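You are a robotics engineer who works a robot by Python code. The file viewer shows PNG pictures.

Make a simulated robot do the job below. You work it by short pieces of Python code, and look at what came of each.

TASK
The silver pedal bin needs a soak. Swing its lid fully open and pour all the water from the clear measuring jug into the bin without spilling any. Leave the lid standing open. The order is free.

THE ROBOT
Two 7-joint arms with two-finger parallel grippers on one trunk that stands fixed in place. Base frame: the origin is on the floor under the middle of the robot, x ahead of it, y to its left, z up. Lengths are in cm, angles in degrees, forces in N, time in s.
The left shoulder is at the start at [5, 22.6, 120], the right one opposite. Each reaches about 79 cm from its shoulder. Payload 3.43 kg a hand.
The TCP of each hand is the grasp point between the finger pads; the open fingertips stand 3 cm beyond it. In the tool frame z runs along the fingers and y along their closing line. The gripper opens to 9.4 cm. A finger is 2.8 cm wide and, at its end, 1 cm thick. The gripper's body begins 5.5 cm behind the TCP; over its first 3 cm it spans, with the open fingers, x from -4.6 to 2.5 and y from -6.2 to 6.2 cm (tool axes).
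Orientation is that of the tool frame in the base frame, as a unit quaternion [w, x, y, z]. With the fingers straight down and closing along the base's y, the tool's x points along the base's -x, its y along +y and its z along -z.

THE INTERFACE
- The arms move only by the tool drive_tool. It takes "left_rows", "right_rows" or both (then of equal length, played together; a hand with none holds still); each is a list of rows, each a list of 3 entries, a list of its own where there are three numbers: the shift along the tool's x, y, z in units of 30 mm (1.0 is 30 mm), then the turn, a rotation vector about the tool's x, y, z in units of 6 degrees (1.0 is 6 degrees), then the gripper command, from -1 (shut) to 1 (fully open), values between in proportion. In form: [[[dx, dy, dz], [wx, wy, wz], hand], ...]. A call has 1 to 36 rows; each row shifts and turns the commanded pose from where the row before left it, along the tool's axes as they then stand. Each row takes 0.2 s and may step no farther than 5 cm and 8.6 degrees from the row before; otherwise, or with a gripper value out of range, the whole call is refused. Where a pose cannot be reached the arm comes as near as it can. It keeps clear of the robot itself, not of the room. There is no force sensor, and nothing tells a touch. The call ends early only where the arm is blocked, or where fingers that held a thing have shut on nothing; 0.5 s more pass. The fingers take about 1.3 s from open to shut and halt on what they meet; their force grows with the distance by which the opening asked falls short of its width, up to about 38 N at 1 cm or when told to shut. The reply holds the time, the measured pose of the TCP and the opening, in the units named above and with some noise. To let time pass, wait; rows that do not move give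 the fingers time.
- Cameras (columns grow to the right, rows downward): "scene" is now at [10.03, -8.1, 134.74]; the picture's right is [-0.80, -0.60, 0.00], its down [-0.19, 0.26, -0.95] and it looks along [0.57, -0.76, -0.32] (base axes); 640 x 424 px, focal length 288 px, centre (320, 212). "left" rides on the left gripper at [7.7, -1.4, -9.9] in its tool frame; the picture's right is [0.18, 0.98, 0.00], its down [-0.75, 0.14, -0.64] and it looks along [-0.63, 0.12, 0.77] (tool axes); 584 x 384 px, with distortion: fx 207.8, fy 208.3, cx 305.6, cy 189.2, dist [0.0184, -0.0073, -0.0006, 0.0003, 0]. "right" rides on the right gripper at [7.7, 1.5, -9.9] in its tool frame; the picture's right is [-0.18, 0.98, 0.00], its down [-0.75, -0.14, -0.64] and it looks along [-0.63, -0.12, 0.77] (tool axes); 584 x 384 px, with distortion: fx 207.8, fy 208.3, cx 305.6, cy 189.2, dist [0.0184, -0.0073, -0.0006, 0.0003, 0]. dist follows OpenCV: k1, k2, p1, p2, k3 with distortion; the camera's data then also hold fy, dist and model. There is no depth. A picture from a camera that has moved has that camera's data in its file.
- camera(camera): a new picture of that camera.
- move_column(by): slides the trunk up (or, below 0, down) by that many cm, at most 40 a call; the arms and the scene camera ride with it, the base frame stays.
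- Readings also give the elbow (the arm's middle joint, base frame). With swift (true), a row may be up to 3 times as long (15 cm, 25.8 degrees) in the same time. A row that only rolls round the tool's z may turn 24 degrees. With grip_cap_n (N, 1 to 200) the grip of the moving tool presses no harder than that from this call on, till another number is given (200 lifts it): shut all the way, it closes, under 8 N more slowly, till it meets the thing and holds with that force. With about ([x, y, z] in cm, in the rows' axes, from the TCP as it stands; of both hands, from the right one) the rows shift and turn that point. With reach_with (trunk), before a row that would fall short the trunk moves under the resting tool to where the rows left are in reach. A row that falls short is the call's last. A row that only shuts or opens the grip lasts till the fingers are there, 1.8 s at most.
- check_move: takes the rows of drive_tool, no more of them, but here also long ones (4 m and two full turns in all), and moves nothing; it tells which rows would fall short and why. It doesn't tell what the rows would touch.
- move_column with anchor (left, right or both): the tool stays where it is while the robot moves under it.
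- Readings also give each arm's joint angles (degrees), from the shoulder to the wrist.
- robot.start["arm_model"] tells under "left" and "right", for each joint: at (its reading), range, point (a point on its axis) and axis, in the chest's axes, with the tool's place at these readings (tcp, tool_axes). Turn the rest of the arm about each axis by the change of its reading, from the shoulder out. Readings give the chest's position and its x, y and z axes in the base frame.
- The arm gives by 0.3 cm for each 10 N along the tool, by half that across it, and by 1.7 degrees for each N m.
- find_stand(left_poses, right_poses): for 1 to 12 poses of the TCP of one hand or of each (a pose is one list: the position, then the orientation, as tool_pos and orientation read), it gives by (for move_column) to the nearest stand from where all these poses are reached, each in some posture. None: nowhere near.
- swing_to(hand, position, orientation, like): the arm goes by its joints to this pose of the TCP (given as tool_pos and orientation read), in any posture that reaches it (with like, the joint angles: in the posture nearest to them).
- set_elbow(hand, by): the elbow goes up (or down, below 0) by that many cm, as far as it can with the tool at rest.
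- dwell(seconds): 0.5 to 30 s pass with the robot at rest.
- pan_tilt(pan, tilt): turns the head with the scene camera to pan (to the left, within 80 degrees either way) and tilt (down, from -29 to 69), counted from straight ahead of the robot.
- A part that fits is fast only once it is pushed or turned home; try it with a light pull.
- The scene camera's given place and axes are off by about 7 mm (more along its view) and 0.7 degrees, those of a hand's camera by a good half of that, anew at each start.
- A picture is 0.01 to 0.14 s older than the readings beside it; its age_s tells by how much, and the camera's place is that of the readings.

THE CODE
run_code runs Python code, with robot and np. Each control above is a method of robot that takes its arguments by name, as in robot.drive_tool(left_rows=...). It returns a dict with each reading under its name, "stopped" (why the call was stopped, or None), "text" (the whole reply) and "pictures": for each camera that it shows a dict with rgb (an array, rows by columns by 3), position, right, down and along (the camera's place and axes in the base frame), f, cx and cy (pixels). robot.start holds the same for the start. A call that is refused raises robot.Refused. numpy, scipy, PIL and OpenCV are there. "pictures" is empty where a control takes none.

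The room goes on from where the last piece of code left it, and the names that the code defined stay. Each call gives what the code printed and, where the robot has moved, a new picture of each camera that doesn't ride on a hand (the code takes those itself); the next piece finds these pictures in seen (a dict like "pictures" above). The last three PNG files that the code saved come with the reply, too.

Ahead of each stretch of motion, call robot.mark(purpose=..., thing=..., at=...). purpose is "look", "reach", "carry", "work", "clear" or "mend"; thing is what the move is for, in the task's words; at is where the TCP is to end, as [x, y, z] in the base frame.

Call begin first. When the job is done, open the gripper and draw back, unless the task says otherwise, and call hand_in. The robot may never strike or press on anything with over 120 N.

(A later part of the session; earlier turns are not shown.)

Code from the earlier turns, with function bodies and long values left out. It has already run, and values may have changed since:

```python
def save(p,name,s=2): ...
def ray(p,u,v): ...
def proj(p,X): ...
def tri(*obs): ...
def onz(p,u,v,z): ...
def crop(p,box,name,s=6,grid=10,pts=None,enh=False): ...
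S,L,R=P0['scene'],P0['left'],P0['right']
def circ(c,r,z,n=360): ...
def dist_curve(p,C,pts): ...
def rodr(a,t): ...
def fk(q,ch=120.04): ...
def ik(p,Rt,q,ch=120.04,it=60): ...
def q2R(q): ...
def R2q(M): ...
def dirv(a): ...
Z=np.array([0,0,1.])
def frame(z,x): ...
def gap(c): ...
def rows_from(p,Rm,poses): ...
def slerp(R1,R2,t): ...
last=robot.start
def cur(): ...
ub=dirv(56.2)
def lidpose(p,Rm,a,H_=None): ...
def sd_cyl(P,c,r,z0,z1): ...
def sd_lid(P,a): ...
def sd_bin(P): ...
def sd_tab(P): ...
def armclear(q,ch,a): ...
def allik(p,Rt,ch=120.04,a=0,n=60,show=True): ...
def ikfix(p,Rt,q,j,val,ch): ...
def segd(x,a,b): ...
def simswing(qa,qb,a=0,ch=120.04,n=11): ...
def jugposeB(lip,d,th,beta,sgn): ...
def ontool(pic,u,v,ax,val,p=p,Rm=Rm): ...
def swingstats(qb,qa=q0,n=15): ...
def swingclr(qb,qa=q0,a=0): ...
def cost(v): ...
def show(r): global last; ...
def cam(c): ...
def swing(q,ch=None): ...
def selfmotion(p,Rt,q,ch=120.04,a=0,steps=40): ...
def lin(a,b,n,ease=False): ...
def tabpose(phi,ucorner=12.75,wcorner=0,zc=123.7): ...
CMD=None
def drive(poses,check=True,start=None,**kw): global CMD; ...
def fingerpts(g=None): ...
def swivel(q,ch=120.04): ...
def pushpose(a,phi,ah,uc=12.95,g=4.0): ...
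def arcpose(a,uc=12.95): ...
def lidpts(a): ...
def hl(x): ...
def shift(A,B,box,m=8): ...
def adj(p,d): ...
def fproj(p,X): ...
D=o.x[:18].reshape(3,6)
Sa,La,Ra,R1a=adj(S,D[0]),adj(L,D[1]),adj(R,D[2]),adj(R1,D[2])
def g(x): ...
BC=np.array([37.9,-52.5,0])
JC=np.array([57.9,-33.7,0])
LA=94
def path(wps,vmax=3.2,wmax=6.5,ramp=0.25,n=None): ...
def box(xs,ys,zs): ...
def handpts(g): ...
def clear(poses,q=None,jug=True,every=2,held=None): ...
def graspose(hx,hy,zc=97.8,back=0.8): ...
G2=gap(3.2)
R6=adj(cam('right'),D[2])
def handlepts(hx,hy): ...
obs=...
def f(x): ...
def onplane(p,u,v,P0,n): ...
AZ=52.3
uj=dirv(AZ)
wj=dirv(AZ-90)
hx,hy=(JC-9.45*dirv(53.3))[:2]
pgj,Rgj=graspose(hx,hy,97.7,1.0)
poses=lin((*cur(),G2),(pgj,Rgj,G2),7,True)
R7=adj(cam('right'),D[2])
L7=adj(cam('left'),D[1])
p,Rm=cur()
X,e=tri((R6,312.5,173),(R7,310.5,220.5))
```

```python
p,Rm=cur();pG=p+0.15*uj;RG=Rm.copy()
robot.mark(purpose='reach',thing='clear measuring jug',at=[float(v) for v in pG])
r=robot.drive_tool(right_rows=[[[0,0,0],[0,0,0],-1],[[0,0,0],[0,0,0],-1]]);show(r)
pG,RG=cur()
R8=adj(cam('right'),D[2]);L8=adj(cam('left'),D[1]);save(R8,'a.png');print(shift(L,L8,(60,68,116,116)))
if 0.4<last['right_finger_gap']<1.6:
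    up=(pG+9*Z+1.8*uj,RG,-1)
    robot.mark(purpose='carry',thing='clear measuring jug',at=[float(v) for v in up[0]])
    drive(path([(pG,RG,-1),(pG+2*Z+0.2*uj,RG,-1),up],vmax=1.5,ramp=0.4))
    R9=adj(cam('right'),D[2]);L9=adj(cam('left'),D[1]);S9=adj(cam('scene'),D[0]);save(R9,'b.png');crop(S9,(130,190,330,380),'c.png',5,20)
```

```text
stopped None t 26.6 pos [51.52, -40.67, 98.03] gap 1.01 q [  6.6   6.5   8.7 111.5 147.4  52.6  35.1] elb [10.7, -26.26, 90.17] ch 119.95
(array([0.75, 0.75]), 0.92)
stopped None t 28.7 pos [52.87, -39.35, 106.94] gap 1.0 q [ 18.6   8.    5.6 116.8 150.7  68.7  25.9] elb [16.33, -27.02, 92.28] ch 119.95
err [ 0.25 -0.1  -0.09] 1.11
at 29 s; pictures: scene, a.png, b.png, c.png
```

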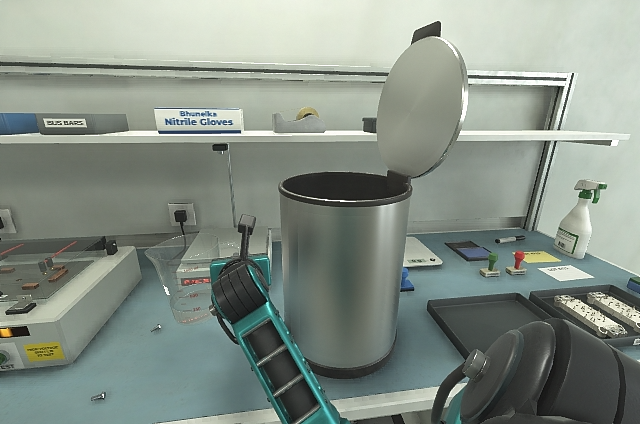

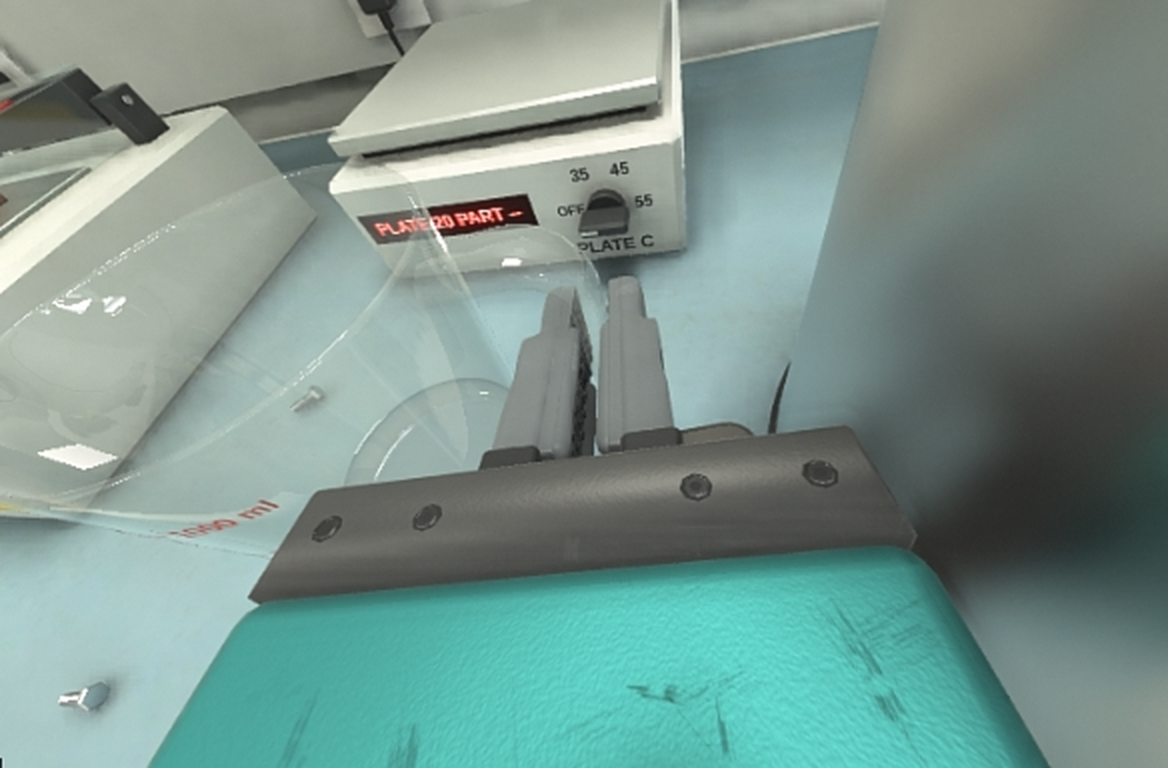

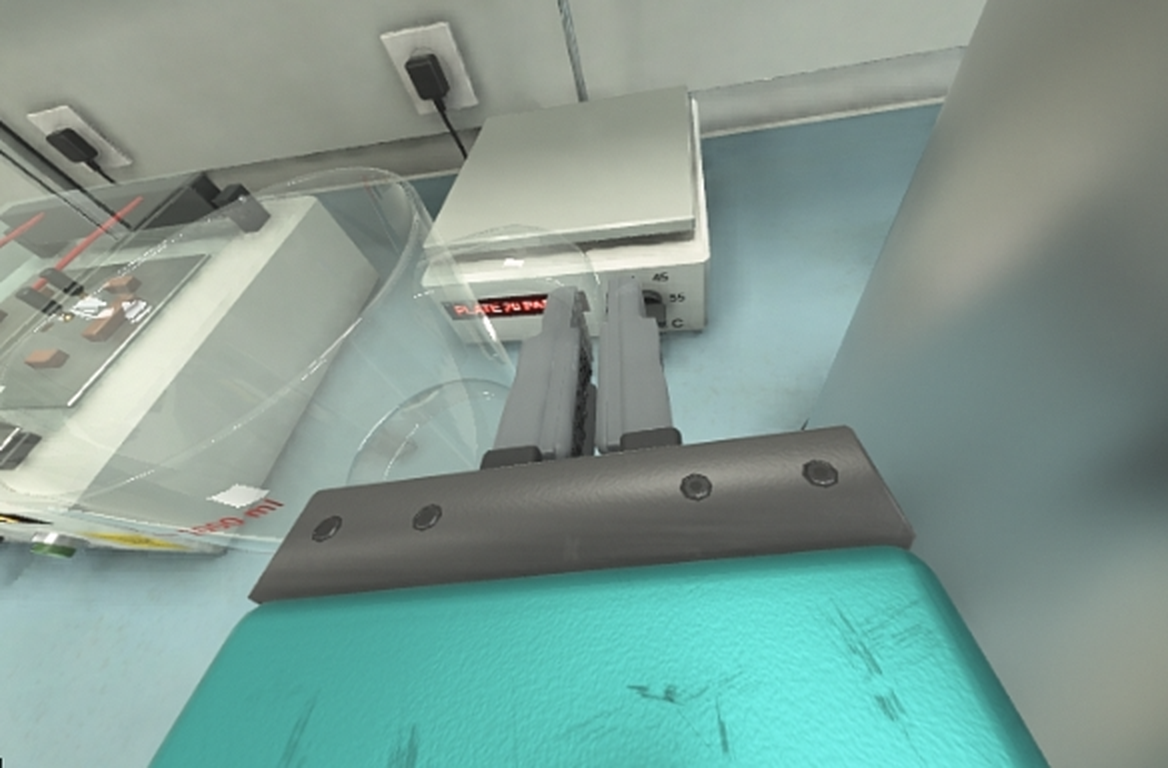

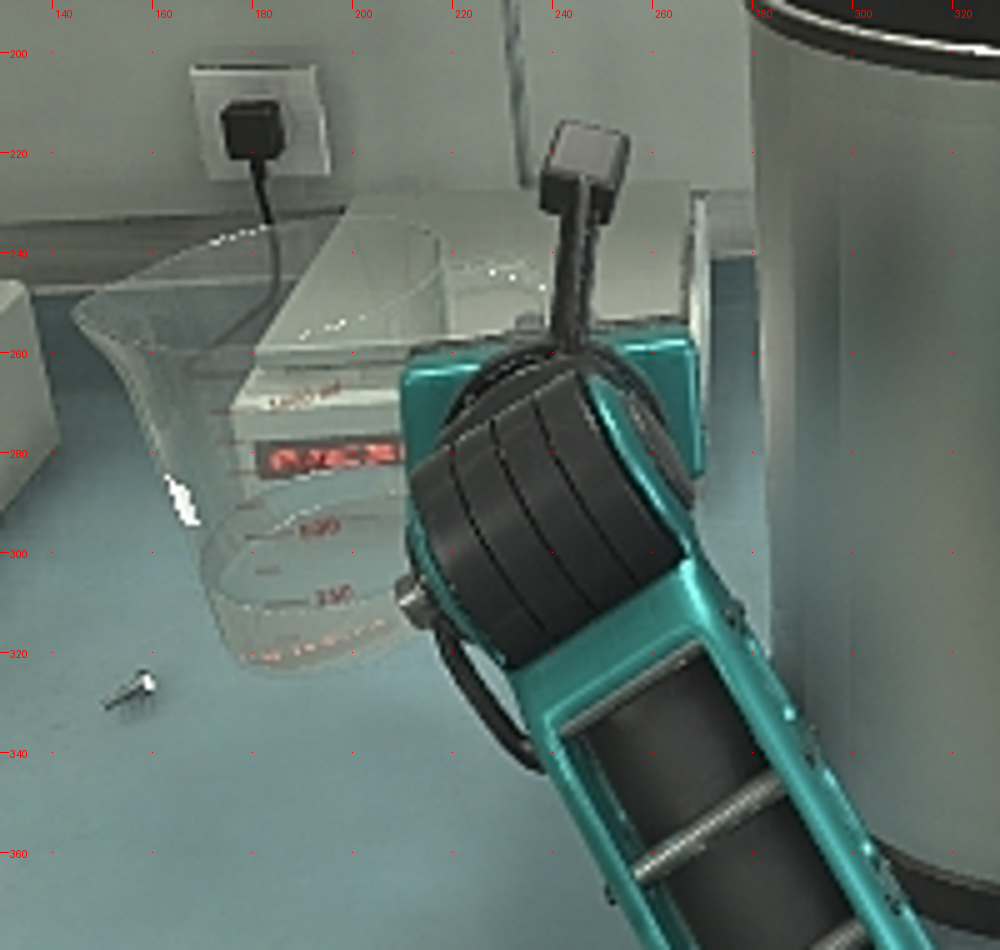

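```python
JC2=JC+0.15*uj
lipW=np.array([62.03,-28.27,102.5])+0.15*uj
jugW=np.r_[circ(JC2,5.85,102.63,24),circ(JC2,5.35,95.4,24),circ(JC2,4.85,88.2,24),[lipW],[[hx,hy,91],[hx,hy,101.5]]]
jugT=(jugW-pG)@RG;lipT=RG.T@(lipW-pG)
g_=np.mgrid[-6:6:0.12,-6:6:0.12,0.3:14.4:0.12].reshape(3,-1).T;g_=g_[np.hypot(g_[:,0],g_[:,1])<4.65+g_[:,2]*0.072]
print('full',len(g_)*0.12**3,'water',(g_[:,2]<3.2).sum()*0.12**3)
for th in range(50,96,5):
    t=np.radians(th);lev=max(14.3*np.cos(t)-6.7*np.sin(t),12*np.cos(t)-5.5*np.sin(t));print(th,round(((g_[:,2]*np.cos(t)-g_[:,0]*np.sin(t))<lev).sum()*0.12**3),end='; ')
print()
def jrot(d,th): return rodr(np.cross(Z,dirv(d)),np.radians(th))@rodr(Z,np.radians(d-AZ))@RG
def lippose(lip,d,th): Rm=jrot(d,th);return lip-Rm@lipT,Rm,-1
DP=3;lip0=BC+2.0*ub-1.5*dirv(DP)
def pourpose(th):
    fw=np.interp(th,[0,30,50,65,110],[7,4.5,1.5,0,0]);zl=np.interp(th,[0,30,50,60,70,80,90,110],[141,137.5,134,132,130,128.3,127.3,126.5])
    return lippose(lip0+fw*dirv(DP)+zl*Z,DP,th)
wps=[CMD,(pG+24*Z+3.5*uj,RG,-1),(pG+36.5*Z+2*uj-1*wj,jrot(44,0),-1),(np.array([41,-45,139.5]),jrot(22,10),-1),pourpose(42)]
poses=path(wps,vmax=2.6,wmax=5.5);print(len(poses));q=clear(poses,held=jugT)
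pp=[pourpose(t) for t in range(50,116,10)];q=clear(pp,q,every=1,held=jugT)
print(robot.check_move(right_rows=rows_from(*cur(),poses[::2]+pp))['text'])
```

```text
full 1196.187264 water 215.00639999999996
50 478; 55 364; 60 257; 65 176; 70 116; 75 66; 80 27; 85 2; 90 1; 95 1; 
28
0 [ 52.8 -39.1 107.8] [ 19.   8.   6. 118. 152.  69.  26.] 0.0 sw 6 arm [ 3.7 30.3  9.7] hand [ 2.8 28.1  3.1] [ 8.1 33.9]
2 [ 53.1 -38.8 110.2] [ 23.   8.   5. 118. 152.  73.  23.] 0.0 sw 6 arm [ 4.1 29.9 10. ] hand [ 3.3 28.4  5.3] [ 8.5 33.6]
4 [ 53.4 -38.3 113.7] [ 29.   8.   4. 118. 153.  78.  20.] 0.0 sw 5 arm [ 4.6 29.4  9.8] hand [ 3.8 28.7  8.4] [ 9.1 33.3]
6 [ 53.6 -38.  118.3] [ 37.   9.   3. 118. 153.  85.  16.] 0.0 sw 5 arm [ 5.  29.1  9. ] hand [ 4.2 28.6 12.8] [ 9.4 33.1]
8 [ 53.6 -37.9 123.5] [ 47.   9.   2. 116. 153.  91.  13.] 0.0 sw 5 arm [ 5.5 29.3  9.7] hand [ 4.6 28.8 17.9] [ 9.5 33.2]
10 [ 53.1 -38.1 129.3] [ 57.   9.   1. 112. 150.  97.  10.] 0.0 sw 5 arm [ 7.8 29.4 12.8] hand [ 6.8 29.  23.7] [ 9.  32.7]
12 [ 52.1 -38.4 134. ] [ 66.  10.  -2. 107. 146. 102.   9.] 0.0 sw 6 arm [ 7.3 28.8 16.4] hand [10.6 29.  28.5] [ 8.9 31.9]
14 [ 49.7 -39.8 136.5] [ 71.  12.  -4. 105. 140. 107.   8.] 0.0 sw 9 arm [ 6.2 27.5 18.5] hand [11.9 27.5 31.1] [ 8.1 29.2]
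16 [ 44.9 -42.8 138.3] [ 74.  17.  -6. 106. 134. 112.   2.] 0.0 sw 12 arm [ 3.7 25.  20. ] hand [12.6 22.8 33.6] [ 5.9 23.6]
18 [ 40.1 -45.4 139.8] [ 77.  20.  -5. 107. 127. 115.  -9.] 0.0 sw 13 arm [ 2.1 21.5 21.2] hand [13.5 17.8 36.3] [ 5.1 18.3]
20 [ 35.6 -47.3 141. ] [ 79.  22.  -4. 108. 119. 115. -23.] 0.0 sw 10 arm [ 1.3 18.4 22.4] hand [14.5 13.4 38.9] [ 3.9 13.6]
22 [ 31.4 -48.9 142. ] [ 81.  25.  -3. 110. 114. 115. -37.] 0.0 sw 10 arm [-0.1 15.6 23.3] hand [15.5  9.7 41.3] [3.4 9.5]
24 [ 28.1 -50.  142.6] [ 81.  29.  -3. 112. 112. 115. -47.] 0.0 sw 11 arm [-1.5 13.7 23.8] hand [16.1  6.9 43.2] [3.2 5.7]
26 [ 25.8 -50.6 143. ] [ 81.  32.  -3. 113. 111. 115. -53.] 0.0 sw 11 arm [-2.5 12.5 23.9] hand [16.2  5.1 44.5] [3.1 3.1]
27 [ 25.  -50.8 143. ] [ 81.  33.  -3. 114. 111. 115. -55.] 0.0 sw 12 arm [-2.8 12.2 24. ] hand [16.2  4.6 44.8] [3.1 2.2]
0 [ 25.  -50.8 143.7] [ 82.  35.  -5. 113. 111. 115. -62.] 0.0 sw 14 arm [-3.1 12.3 24.2] hand [16.5  4.8 45.2] [3.3 1.3]
1 [ 25.9 -50.8 144. ] [ 81.  36.  -7. 112. 112. 114. -68.] 0.0 sw 18 arm [-3.3 12.7 23.9] hand [16.4  5.2 44.8] [3.8 0.6]
2 [ 27.7 -50.7 143.9] [ 79.  37.  -9. 109. 112. 114. -74.] 0.0 sw 21 arm [-3.4 13.5 23.2] hand [16.1  6.1 43.2] [4.6 0.5]
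3 [ 30.2 -50.6 143.7] [ 78.  37. -12. 106. 113. 113. -78.] 0.0 sw 25 arm [-3.4 14.7 22.5] hand [15.9  7.6 41.2] [5.3 0.9]
4 [ 33.  -50.4 143.7] [ 77.  37. -15. 102. 113. 111. -82.] 0.0 sw 28 arm [-3.3 15.  22.3] hand [16.   9.3 39.5] [4.3 1.6]
5 [ 35.9 -50.3 143.8] [ 78.  36. -18.  97. 114. 110. -86.] 0.0 sw 30 arm [-3.1 15.3 22.4] hand [15.4 11.  38.1] [3.9 2.5]
6 [ 38.9 -50.1 143.4] [ 78.  35. -21.  92. 115. 108. -90.] 0.0 sw 32 arm [-3.  15.7 22.3] hand [14.4 12.7 35.8] [3.5 3.6]
every row is in reach
at 29 s; pictures: scene
```

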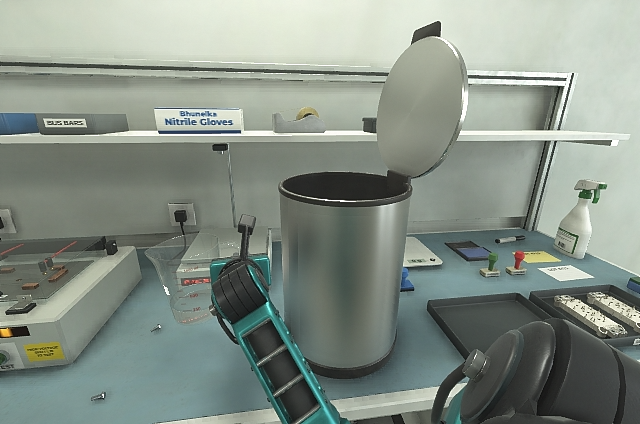

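```python
for DP in [-12,-20]:
    lip0=BC+2.3*ub-1.0*dirv(DP)
    wps=[CMD,(pG+24*Z+4*uj,RG,-1),(pG+36.5*Z+3*uj+0.5*wj,jrot(42,0),-1),(np.array([44,-44.5,139]),jrot(14,8),-1),pourpose(42)]
    poses=path(wps,vmax=2.6,wmax=5.5);print(DP,len(poses));q=clear(poses,held=jugT,every=3)
    pp=[pourpose(t) for t in range(50,116,15)];_=clear(pp,q,every=1,held=jugT)
    for x in pp:
        q,_=ik(x[0],x[1],q);o=selfmotion(x[0],x[1],q,steps=20);print([(round(swivel(y)),round(y[5]),float(armclear(y,120,LA)[0].round(1))) for y in o[::5]])
    print(robot.check_move(right_rows=rows_from(*cur(),poses[::2]+pp))['text'])
```

```text
-12 30
0 [ 52.7 -39.1 107.8] [ 19.   8.   6. 118. 151.  69.  26.] 0.0 sw 6 arm [ 3.7 30.3  9.7] hand [ 2.9 28.1  3.1] [ 8.1 33.9]
3 [ 53.2 -38.4 111.5] [ 25.   8.   4. 118. 152.  75.  22.] 0.0 sw 5 arm [ 4.5 29.9 10.1] hand [ 3.7 28.7  6.4] [ 8.9 33.6]
6 [ 53.8 -37.7 117.5] [ 36.   8.   3. 118. 153.  84.  17.] 0.0 sw 5 arm [ 5.3 29.6  9.1] hand [ 4.6 29.  12. ] [ 9.8 33.5]
9 [ 54.  -37.6 125.3] [ 50.   8.   1. 114. 151.  93.  13.] 0.0 sw 4 arm [ 6.6 29.9 10.6] hand [ 5.2 29.4 19.7] [10.  33.7]
12 [ 53.8 -38.3 133.3] [ 66.   9.  -2. 104. 145.  99.  11.] 0.0 sw 6 arm [ 7.7 29.2 16.2] hand [10.5 30.  27.6] [ 9.8 32.8]
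15 [ 51.2 -40.8 136.8] [ 73.  11.  -6.  97. 134. 104.  13.] 0.0 sw 10 arm [ 6.4 27.5 19.3] hand [12.3 28.1 31.1] [ 8.6 29.2]
18 [ 44.5 -44.4 138.9] [ 77.  18.  -9.  97. 123. 113.   5.] 0.0 sw 16 arm [ 3.3 24.3 21.1] hand [13.2 20.9 33.9] [ 5.5 21.9]
21 [ 38.3 -45.8 140.7] [ 80.  19.  -8.  98. 109. 115. -12.] 0.0 sw 15 arm [ 2.7 22.1 22.6] hand [14.3 16.1 37.3] [ 3.9 16.7]
24 [ 32.2 -46.7 142.1] [ 81.  22.  -8. 101.  98. 115. -32.] 0.0 sw 14 arm [ 1.4 18.9 23.5] hand [15.6 11.9 40.1] [ 3.3 10.7]
27 [ 27.9 -47.  142.8] [ 82.  26.  -9. 104.  94. 115. -45.] 0.0 sw 17 arm [-0.4 16.9 23.8] hand [16.1  9.4 42. ] [3.1 6.9]
29 [ 26.2 -47.1 143. ] [ 82.  28.  -9. 106.  92. 114. -50.] 0.0 sw 18 arm [-1.1 16.3 23.8] hand [16.2  8.8 42.6] [3.1 5.5]
0 [ 26.2 -47.1 143.7] [ 82.  29. -10. 105.  91. 114. -57.] 0.0 sw 19 arm [-1.3 16.4 24. ] hand [16.5  8.9 42.9] [3.3 5. ]
1 [ 27.6 -47.4 144. ] [ 81.  29. -11. 102.  91. 112. -68.] 0.0 sw 20 arm [-1.5 16.8 23.5] hand [16.3  9.2 42.3] [4.2 4.8]
2 [ 31.3 -48.2 143.7] [ 79.  29. -13.  95.  92. 111. -74.] 0.0 sw 22 arm [-1.4 18.  22.7] hand [15.9 10.4 39.8] [5.3 4.8]
3 [ 35.4 -49.  143.8] [ 79.  29. -15.  86.  94. 108. -80.] 0.0 sw 23 arm [-1.1 18.7 22.8] hand [15.8 11.9 37.8] [4.1 5.3]
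4 [ 39.7 -50.  143.4] [ 80.  27. -17.  77.  95. 106. -86.] 0.0 sw 23 arm [-0.9 19.2 23. ] hand [14.4 13.5 35.8] [3.5 6.4]
[(19, 114, -1.3), (5, 102, 3.0), (-10, 91, 7.8), (-24, 80, 11.8), (-37, 71, 15.6)]
[(23, 114, -2.1), (9, 103, 1.6), (-5, 92, 6.2), (-19, 82, 10.1), (-33, 72, 13.8)]
[(27, 115, -2.5), (13, 104, 0.7), (-1, 94, 4.7), (-15, 84, 8.3), (-29, 75, 11.9)]
[(31, 114, -2.6), (17, 104, 0.2), (3, 95, 3.5), (-11, 85, 6.9), (-25, 77, 10.2)]
[(36, 114, -3.1), (23, 106, -0.9), (10, 97, 2.0), (-5, 88, 5.1), (-19, 80, 8.1), (-32, 73, 11.0)]
every row is in reach
-20 31
0 [ 52.7 -39.1 107.8] [ 19.   8.   6. 118. 151.  69.  26.] 0.0 sw 6 arm [ 3.7 30.3  9.7] hand [ 2.9 28.1  3.1] [ 8.1 33.9]
3 [ 53.2 -38.4 111.5] [ 25.   8.   4. 118. 152.  75.  22.] 0.0 sw 5 arm [ 4.5 29.9 10.1] hand [ 3.7 28.7  6.4] [ 8.9 33.6]
6 [ 53.8 -37.7 117.4] [ 36.   8.   3. 118. 153.  83.  17.] 0.0 sw 5 arm [ 5.3 29.6  9.1] hand [ 4.6 29.  11.9] [ 9.8 33.5]
9 [ 54.  -37.6 125.1] [ 50.   8.   1. 114. 151.  93.  13.] 0.0 sw 4 arm [ 6.6 29.9 10.6] hand [ 5.2 29.4 19.5] [10.  33.7]
12 [ 53.8 -38.3 133.2] [ 66.   9.  -2. 104. 145.  99.  12.] 0.0 sw 6 arm [ 7.7 29.2 16.1] hand [10.4 30.  27.5] [ 9.8 32.8]
15 [ 51.2 -40.9 136.8] [ 73.  11.  -6.  97. 135. 104.  12.] 0.0 sw 10 arm [ 6.3 27.4 19.3] hand [12.2 27.9 31.1] [ 8.5 29. ]
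18 [ 44.4 -44.4 138.9] [ 77.  18.  -9.  98. 124. 113.   5.] 0.0 sw 16 arm [ 3.2 24.3 21.1] hand [13.2 20.8 33.9] [ 5.5 21.8]
21 [ 38.8 -44.9 140.6] [ 80.  17.  -9.  96. 106. 115. -10.] 0.0 sw 14 arm [ 3.6 23.2 22.7] hand [14.4 17.1 36.9] [ 4.1 17.8]
24 [ 33.2 -45.2 142. ] [ 82.  18.  -8.  97.  92. 115. -27.] 0.0 sw 13 arm [ 3.  20.9 23.7] hand [15.7 13.8 39.4] [ 3.4 12.6]
27 [ 29.2 -45.3 142.7] [ 82.  22.  -9.  99.  86. 115. -40.] 0.0 sw 16 arm [ 1.3 19.1 23.9] hand [16.2 11.6 41. ] [3.2 9. ]
30 [ 26.8 -45.3 143. ] [ 82.  25. -10. 100.  82. 114. -47.] 0.0 sw 17 arm [ 0.2 18.1 23.7] hand [16.2 10.5 41.6] [3.1 7.1]
0 [ 26.8 -45.3 143.7] [ 82.  25. -10.  99.  81. 113. -54.] 0.0 sw 18 arm [ 0.1 18.2 24. ] hand [16.6 10.6 41.9] [3.3 7.1]
1 [ 28.2 -45.8 144. ] [ 81.  25. -10.  96.  81. 111. -65.] 0.0 sw 18 arm [-0.  18.4 23.5] hand [16.4 10.8 41.3] [4.4 7.3]
2 [ 31.7 -47.1 143.7] [ 80.  25. -10.  89.  82. 109. -71.] 0.0 sw 18 arm [ 0.1 19.2 22.8] hand [15.9 11.6 39.4] [5.3 7.1]
3 [ 35.6 -48.5 143.8] [ 81.  24. -11.  79.  83. 107. -77.] 0.0 sw 17 arm [ 0.2 20.1 23.2] hand [15.8 12.6 37.5] [4.1 7.1]
4 [ 39.8 -50.  143.4] [ 82.  23. -12.  68.  84. 105. -82.] 0.0 sw 16 arm [ 0.2 20.8 23.9] hand [14.4 13.5 35.6] [3.5 7.8]
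[(20, 115, -0.6), (6, 104, 3.6), (-8, 94, 8.3), (-22, 84, 12.2), (-36, 76, 15.8)]
[(23, 115, -1.4), (9, 104, 2.5), (-5, 94, 6.8), (-19, 85, 10.6), (-33, 77, 14.2)]
[(23, 113, -1.2), (9, 103, 2.4), (-5, 94, 6.0), (-19, 85, 9.5), (-33, 77, 12.8)]
[(28, 114, -1.9), (14, 105, 0.8), (0, 96, 4.0), (-14, 88, 7.2), (-28, 81, 10.3)]
[(33, 114, -2.5), (19, 106, -0.3), (5, 98, 2.4), (-9, 91, 5.3), (-23, 84, 8.1), (-37, 78, 10.7)]
every row is in reach
at 29 s; pictures: scene
```

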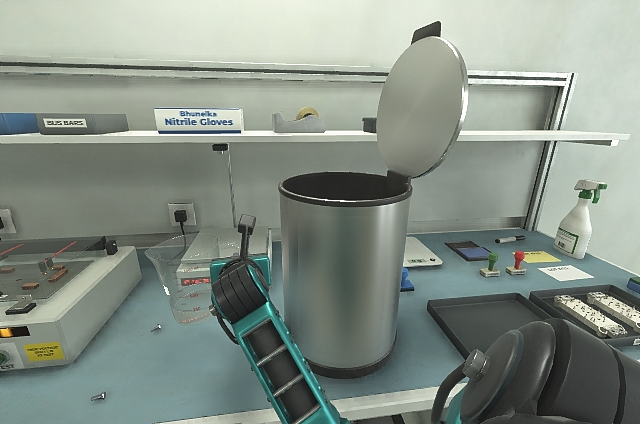

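```python
DP=-17;lip0=BC+2.0*ub-1.3*dirv(DP)
wps=[(*cur(),-1),(pG+24*Z+4*uj,RG,-1),(pG+36.8*Z+3*uj+0.5*wj,jrot(42,0),-1),(np.array([44,-44,139.3]),jrot(14,8),-1),pourpose(40)]
carry_wps=wps
poses=path(wps,vmax=2.4,wmax=5.0);print(len(poses))
robot.mark(purpose='carry',thing='clear measuring jug',at=[float(v) for v in poses[-1][0]])
drive(poses)
R10=adj(cam('right'),D[2]);S10=adj(cam('scene'),D[0]);p,Rm=cur()
crop(R10,(0,0,584,384),'a.png',2,50,list(circ(BC,11.3,123,60))+[p+Rm@lipT])
crop(S10,(220,20,480,240),'b.png',4,20,list(p+jugT@Rm.T))
print(armclear(np.array(last['right_joint angles']),120,LA))
```

```text
33
stopped None t 35.7 pos [26.15, -46.0, 142.65] gap 0.99 q [ 80.6   5.8   7.7 104.5  71.2  93.5 -42.8] elb [35.08, -25.92, 116.77] ch 120.25
err [ 0.05  0.12 -0.21] 0.42
[ 8.1872717  17.11558057 23.35847786]
at 36 s; pictures: scene, a.png, b.png
```

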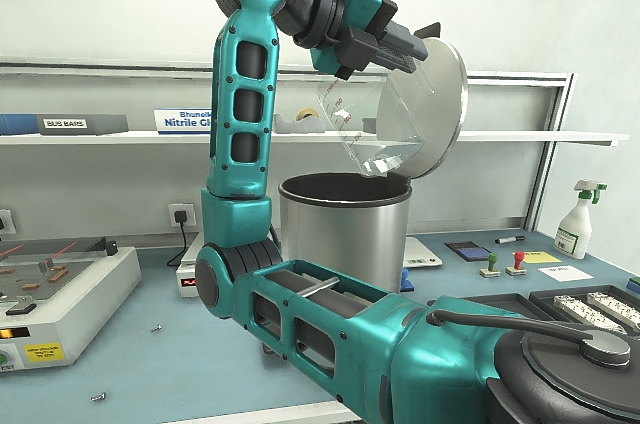

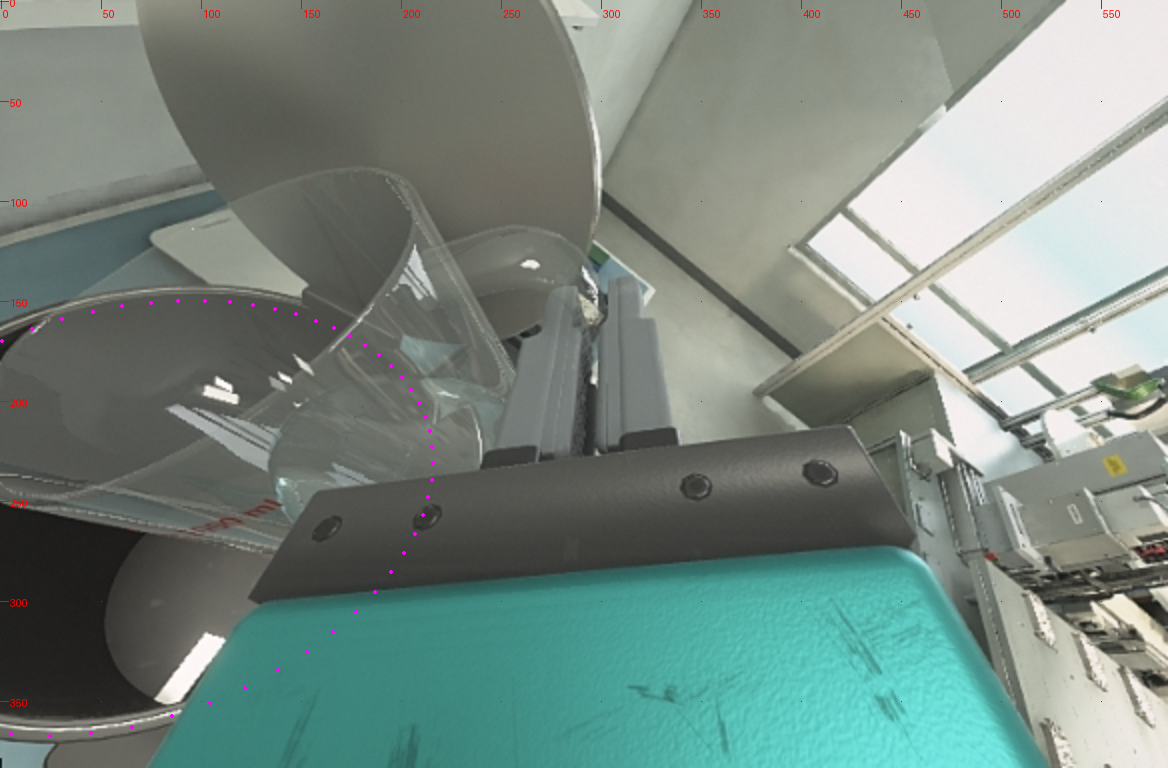

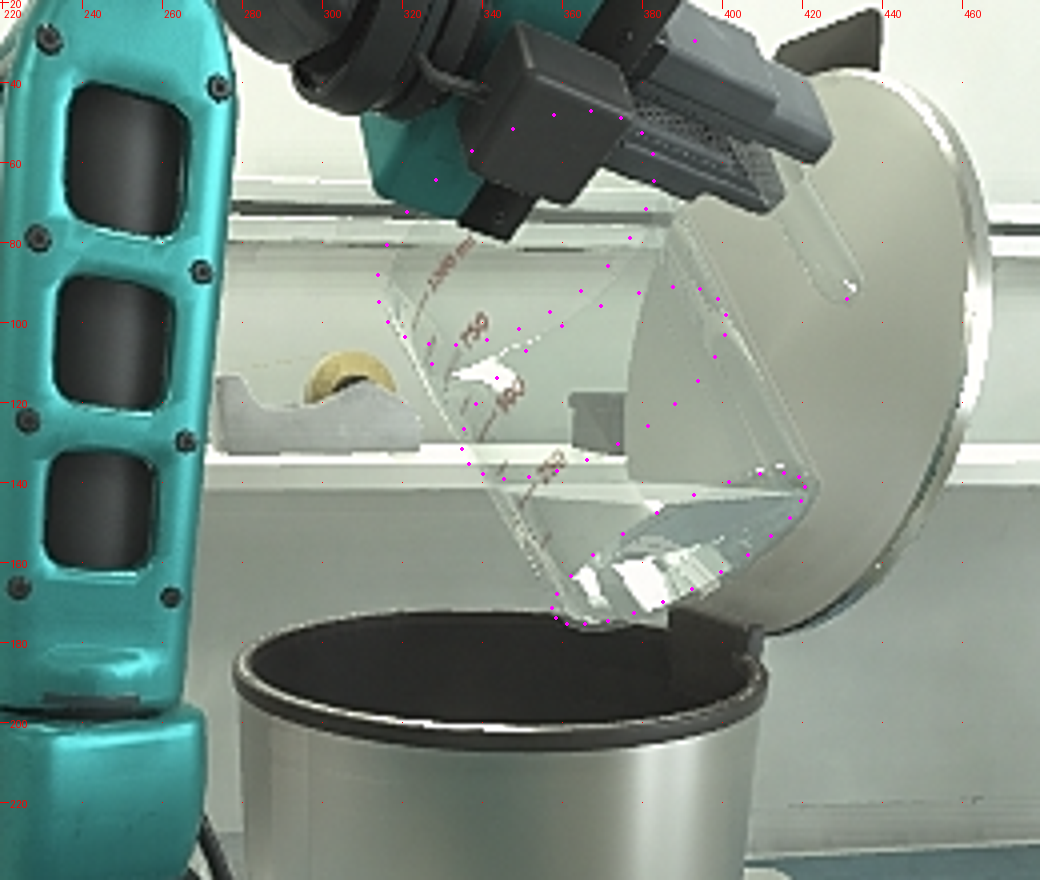

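```python
ths=[41.5,44,47,50,52.5,55]+list(np.arange(56.7,88,1.7))+[89.5,92,95,98,101,104,106.5,108]
def pp2(t): a=pourpose(t);return (a[0]-Z*np.interp(t,[40,60,85,100],[0,0.8,1.2,0.3]),a[1],-1)
poses=[pp2(t) for t in ths];print(len(poses),min(sd_bin(a[0]+jugT@a[1].T).min() for a in poses))
robot.mark(purpose='work',thing='water from the clear measuring jug into the bin',at=[float(v) for v in poses[-1][0]])
drive(poses)
Ra_=adj(cam('right'),D[2]);save(Ra_,'a.png')
show(robot.dwell(seconds=1.5))
R11=adj(cam('right'),D[2]);S11=adj(cam('scene'),D[0]);p,Rm=cur()
save(R11,'b.png');crop(S11,(220,20,480,240),'c.png',4,20,[p+Rm@lipT])
print(armclear(np.array(last['right_joint angles']),120,LA))
```

```text
33 2.890358581176573
stopped None t 42.8 pos [38.6, -50.09, 143.24] gap 0.95 q [ 79.8   7.9  11.4  74.8  64.7  87.  -79.8] elb [35.05, -26.99, 116.7] ch 120.06
err [-0.16 -0.1  -0.01] 0.39
stopped None t 45.2 pos [38.61, -50.1, 143.23] gap 0.95 q [ 79.7   7.9  11.4  74.8  64.7  87.  -79.8] elb [35.05, -26.99, 116.7] ch 120.06
[ 5.6881862  20.37895126 22.77150576]
at 46 s; pictures: scene, a.png, b.png, c.png
```

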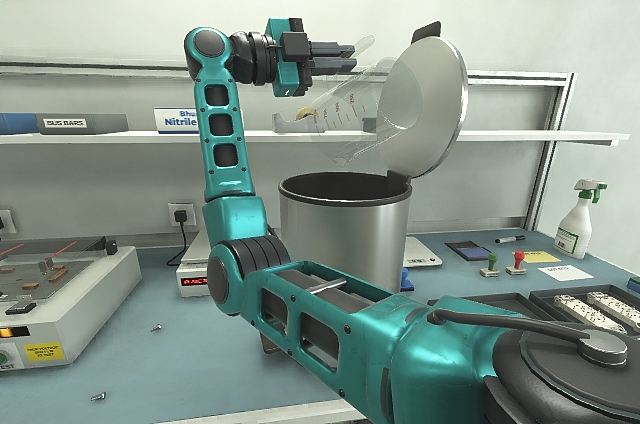

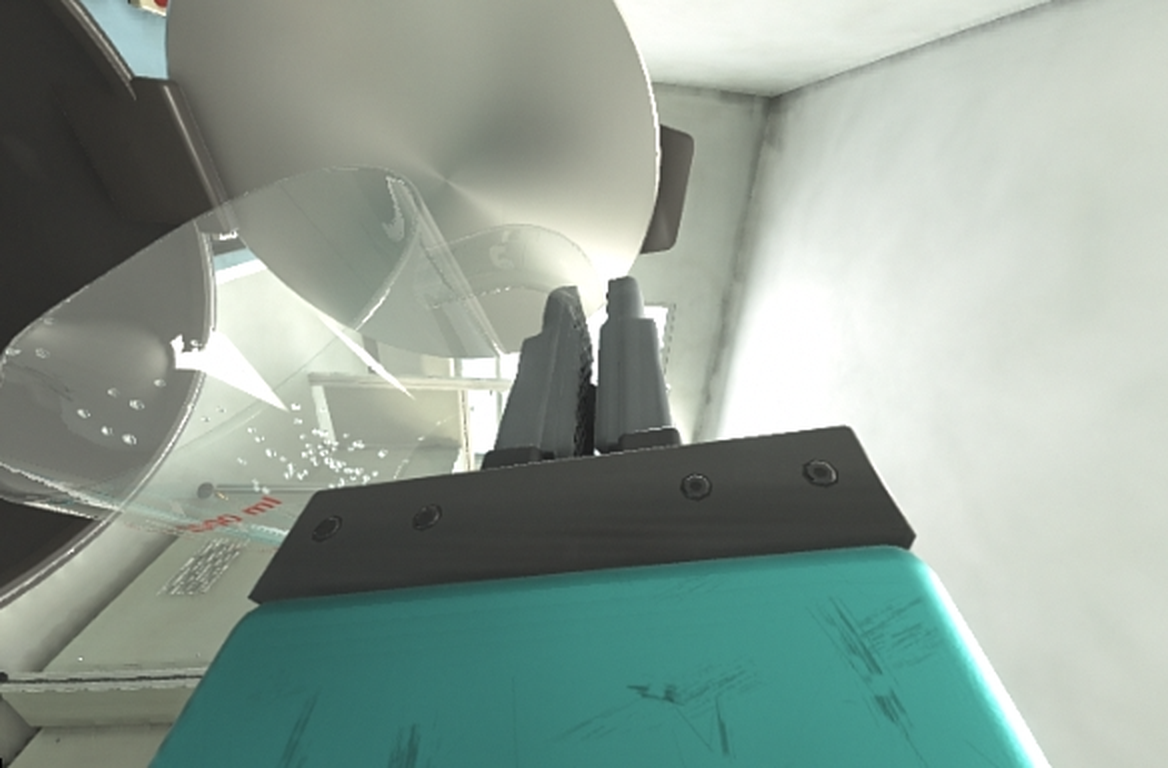

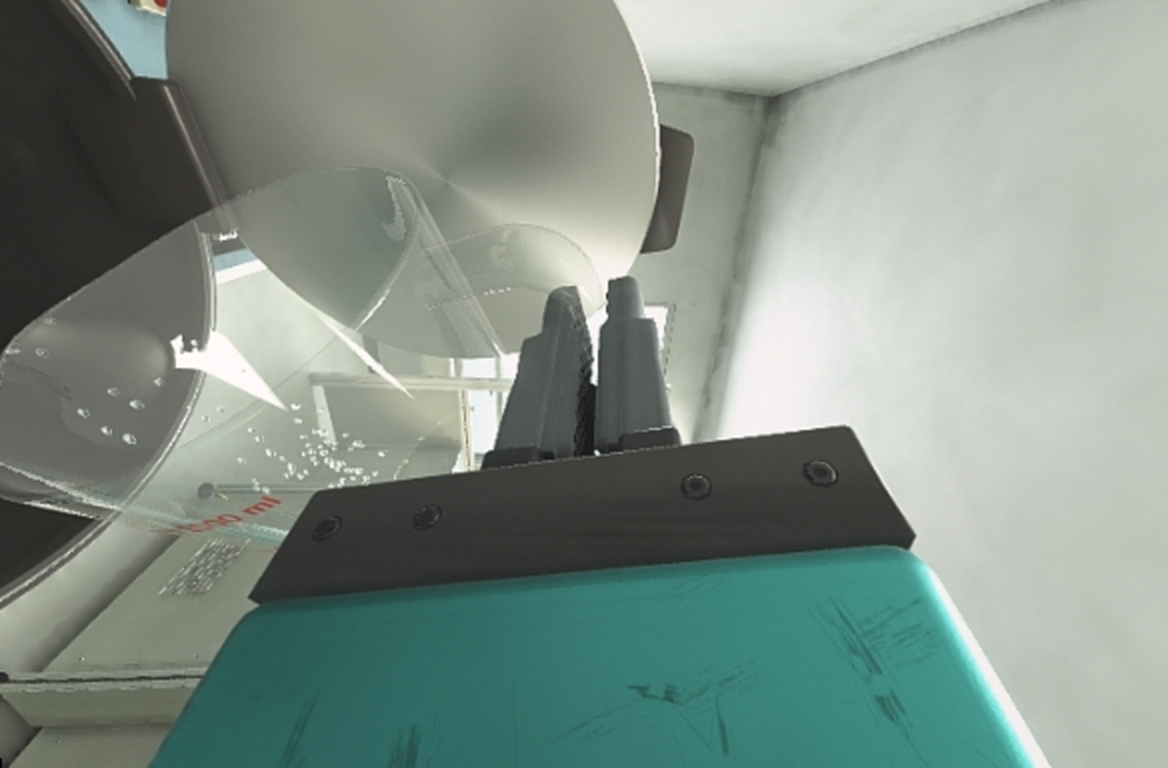

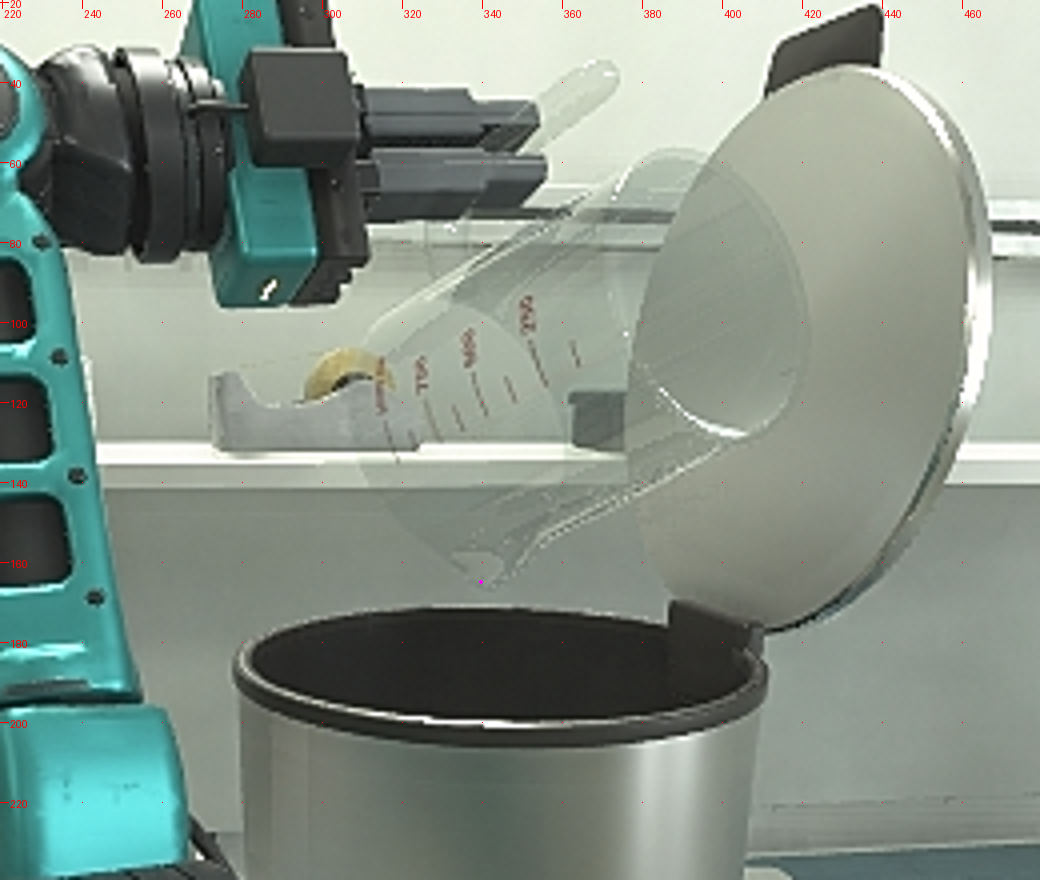

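```python
wps=[(*cur(),-1),(np.array([36.8,-49,143.5]),jrot(-16,80),-1),(np.array([42,-45.5,142]),jrot(3,36),-1),(np.array([51.5,-39.5,136.8]),jrot(36,4),-1),(pG+24*Z+4*uj,RG,-1),(pG+9*Z+1.8*uj,RG,-1),(pG+2.0*Z+0.3*uj,RG,-1)]
poses=path(wps,vmax=3.4,wmax=6.8,ramp=0.2);print(len(poses),max(np.linalg.norm(r[1])*6 for r in rows_from(*cur(),poses)));_=clear(poses,held=jugT,every=3)
mc=min(min(sd_bin(a[0]+jugT@a[1].T).min(),sd_lid(a[0]+jugT@a[1].T,LA).min()) for a in poses);print(mc)
if mc>2 and len(poses)<=36:
    robot.mark(purpose='carry',thing='clear measuring jug',at=[float(v) for v in pG])
    drive(poses)
    R12=adj(cam('right'),D[2]);L12=adj(cam('left'),D[1]);S12=adj(cam('scene'),D[0]);p,Rm=cur()
    save(R12,'a.png');crop(L12,(0,0,150,150),'b.png',7,10,list(p+jugT@Rm.T));crop(S12,(140,240,300,380),'c.png',7,20,list(p+jugT@Rm.T))
```

```text
34 7.3932904879107015
0 [ 38.4 -50.  143.3] [ 80.   8.  11.  75.  65.  87. -78.] 0.0 sw -11 arm [ 5.7 20.3 22.8] hand [14.4 12.8 35.9] [3.3 6.5]
3 [ 37.3 -49.7 143.4] [ 81.   8.  11.  77.  66.  89. -70.] 0.0 sw -11 arm [ 5.9 20.1 23.3] hand [15.4 12.5 36.9] [3.7 6.5]
6 [ 36.8 -48.9 143.5] [ 82.   7.  10.  78.  68.  92. -56.] 0.0 sw -10 arm [ 6.8 20.5 24.2] hand [15.7 12.9 38.1] [4.4 7.5]
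9 [ 38.4 -47.6 143.1] [ 83.   4.   9.  80.  74.  94. -40.] 0.0 sw -11 arm [ 8.7 22.2 24.8] hand [15.6 14.6 37.8] [ 2.7 10.4]
12 [ 41.3 -46.  142.2] [ 83.  -1.  10.  84.  82.  93. -26.] 0.0 sw -12 arm [11.2 24.4 25. ] hand [15.6 17.5 36.9] [ 2.4 15.3]
15 [ 45.1 -43.6 140.9] [ 82.  -7.  12.  89.  93.  90. -14.] 0.0 sw -16 arm [14.1 27.  25. ] hand [15.1 21.8 35.7] [ 5.6 21.8]
18 [ 49.9 -40.6 138.5] [ 78. -13.  16.  95. 107.  85.  -6.] 0.0 sw -22 arm [15.5 29.7 24.4] hand [13.9 27.4 32.7] [ 9.2 28. ]
21 [ 52.7 -38.5 132.9] [ 69. -18.  20. 106. 122.  80.  -9.] 0.0 sw -28 arm [11.2 30.2 22. ] hand [10.  29.3 27.2] [ 8.6 31.8]
24 [ 54.  -37.5 121.6] [ 50. -22.  24. 116. 138.  70. -12.] 0.0 sw -32 arm [ 5.6 29.6 19.2] hand [ 4.9 29.2 16. ] [10.  33.6]
27 [ 53.2 -38.5 111.7] [ 34. -23.  27. 119. 147.  58. -10.] 0.0 sw -33 arm [ 4.3 29.6 16.8] hand [ 3.5 28.5  6.6] [ 8.7 33.4]
30 [ 52.3 -39.7 104.2] [ 24. -23.  30. 116. 151.  47.  -6.] 0.0 sw -32 arm [ 3.  31.2 13.7] hand [ 2.1 28.   0.7] [ 7.3 34.7]
33 [ 51.7 -40.4 100. ] [ 19. -22.  31. 114. 154.  40.  -5.] 0.0 sw -31 arm [ 2.  32.5  9.5] hand [ 1.2 28.5  1.6] [ 6.4 36. ]
2.3736250253468825
right hand would fall short: row 34 (row 34: the arm would meet the robot's body; short by 1.0 cm and 0.0 degrees; another posture of the arm reaches the last pose; with reach_with the robot looks for a place from which the rows are in reach)
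at 46 s; pictures: scene, a.png, b.png, c.png
```

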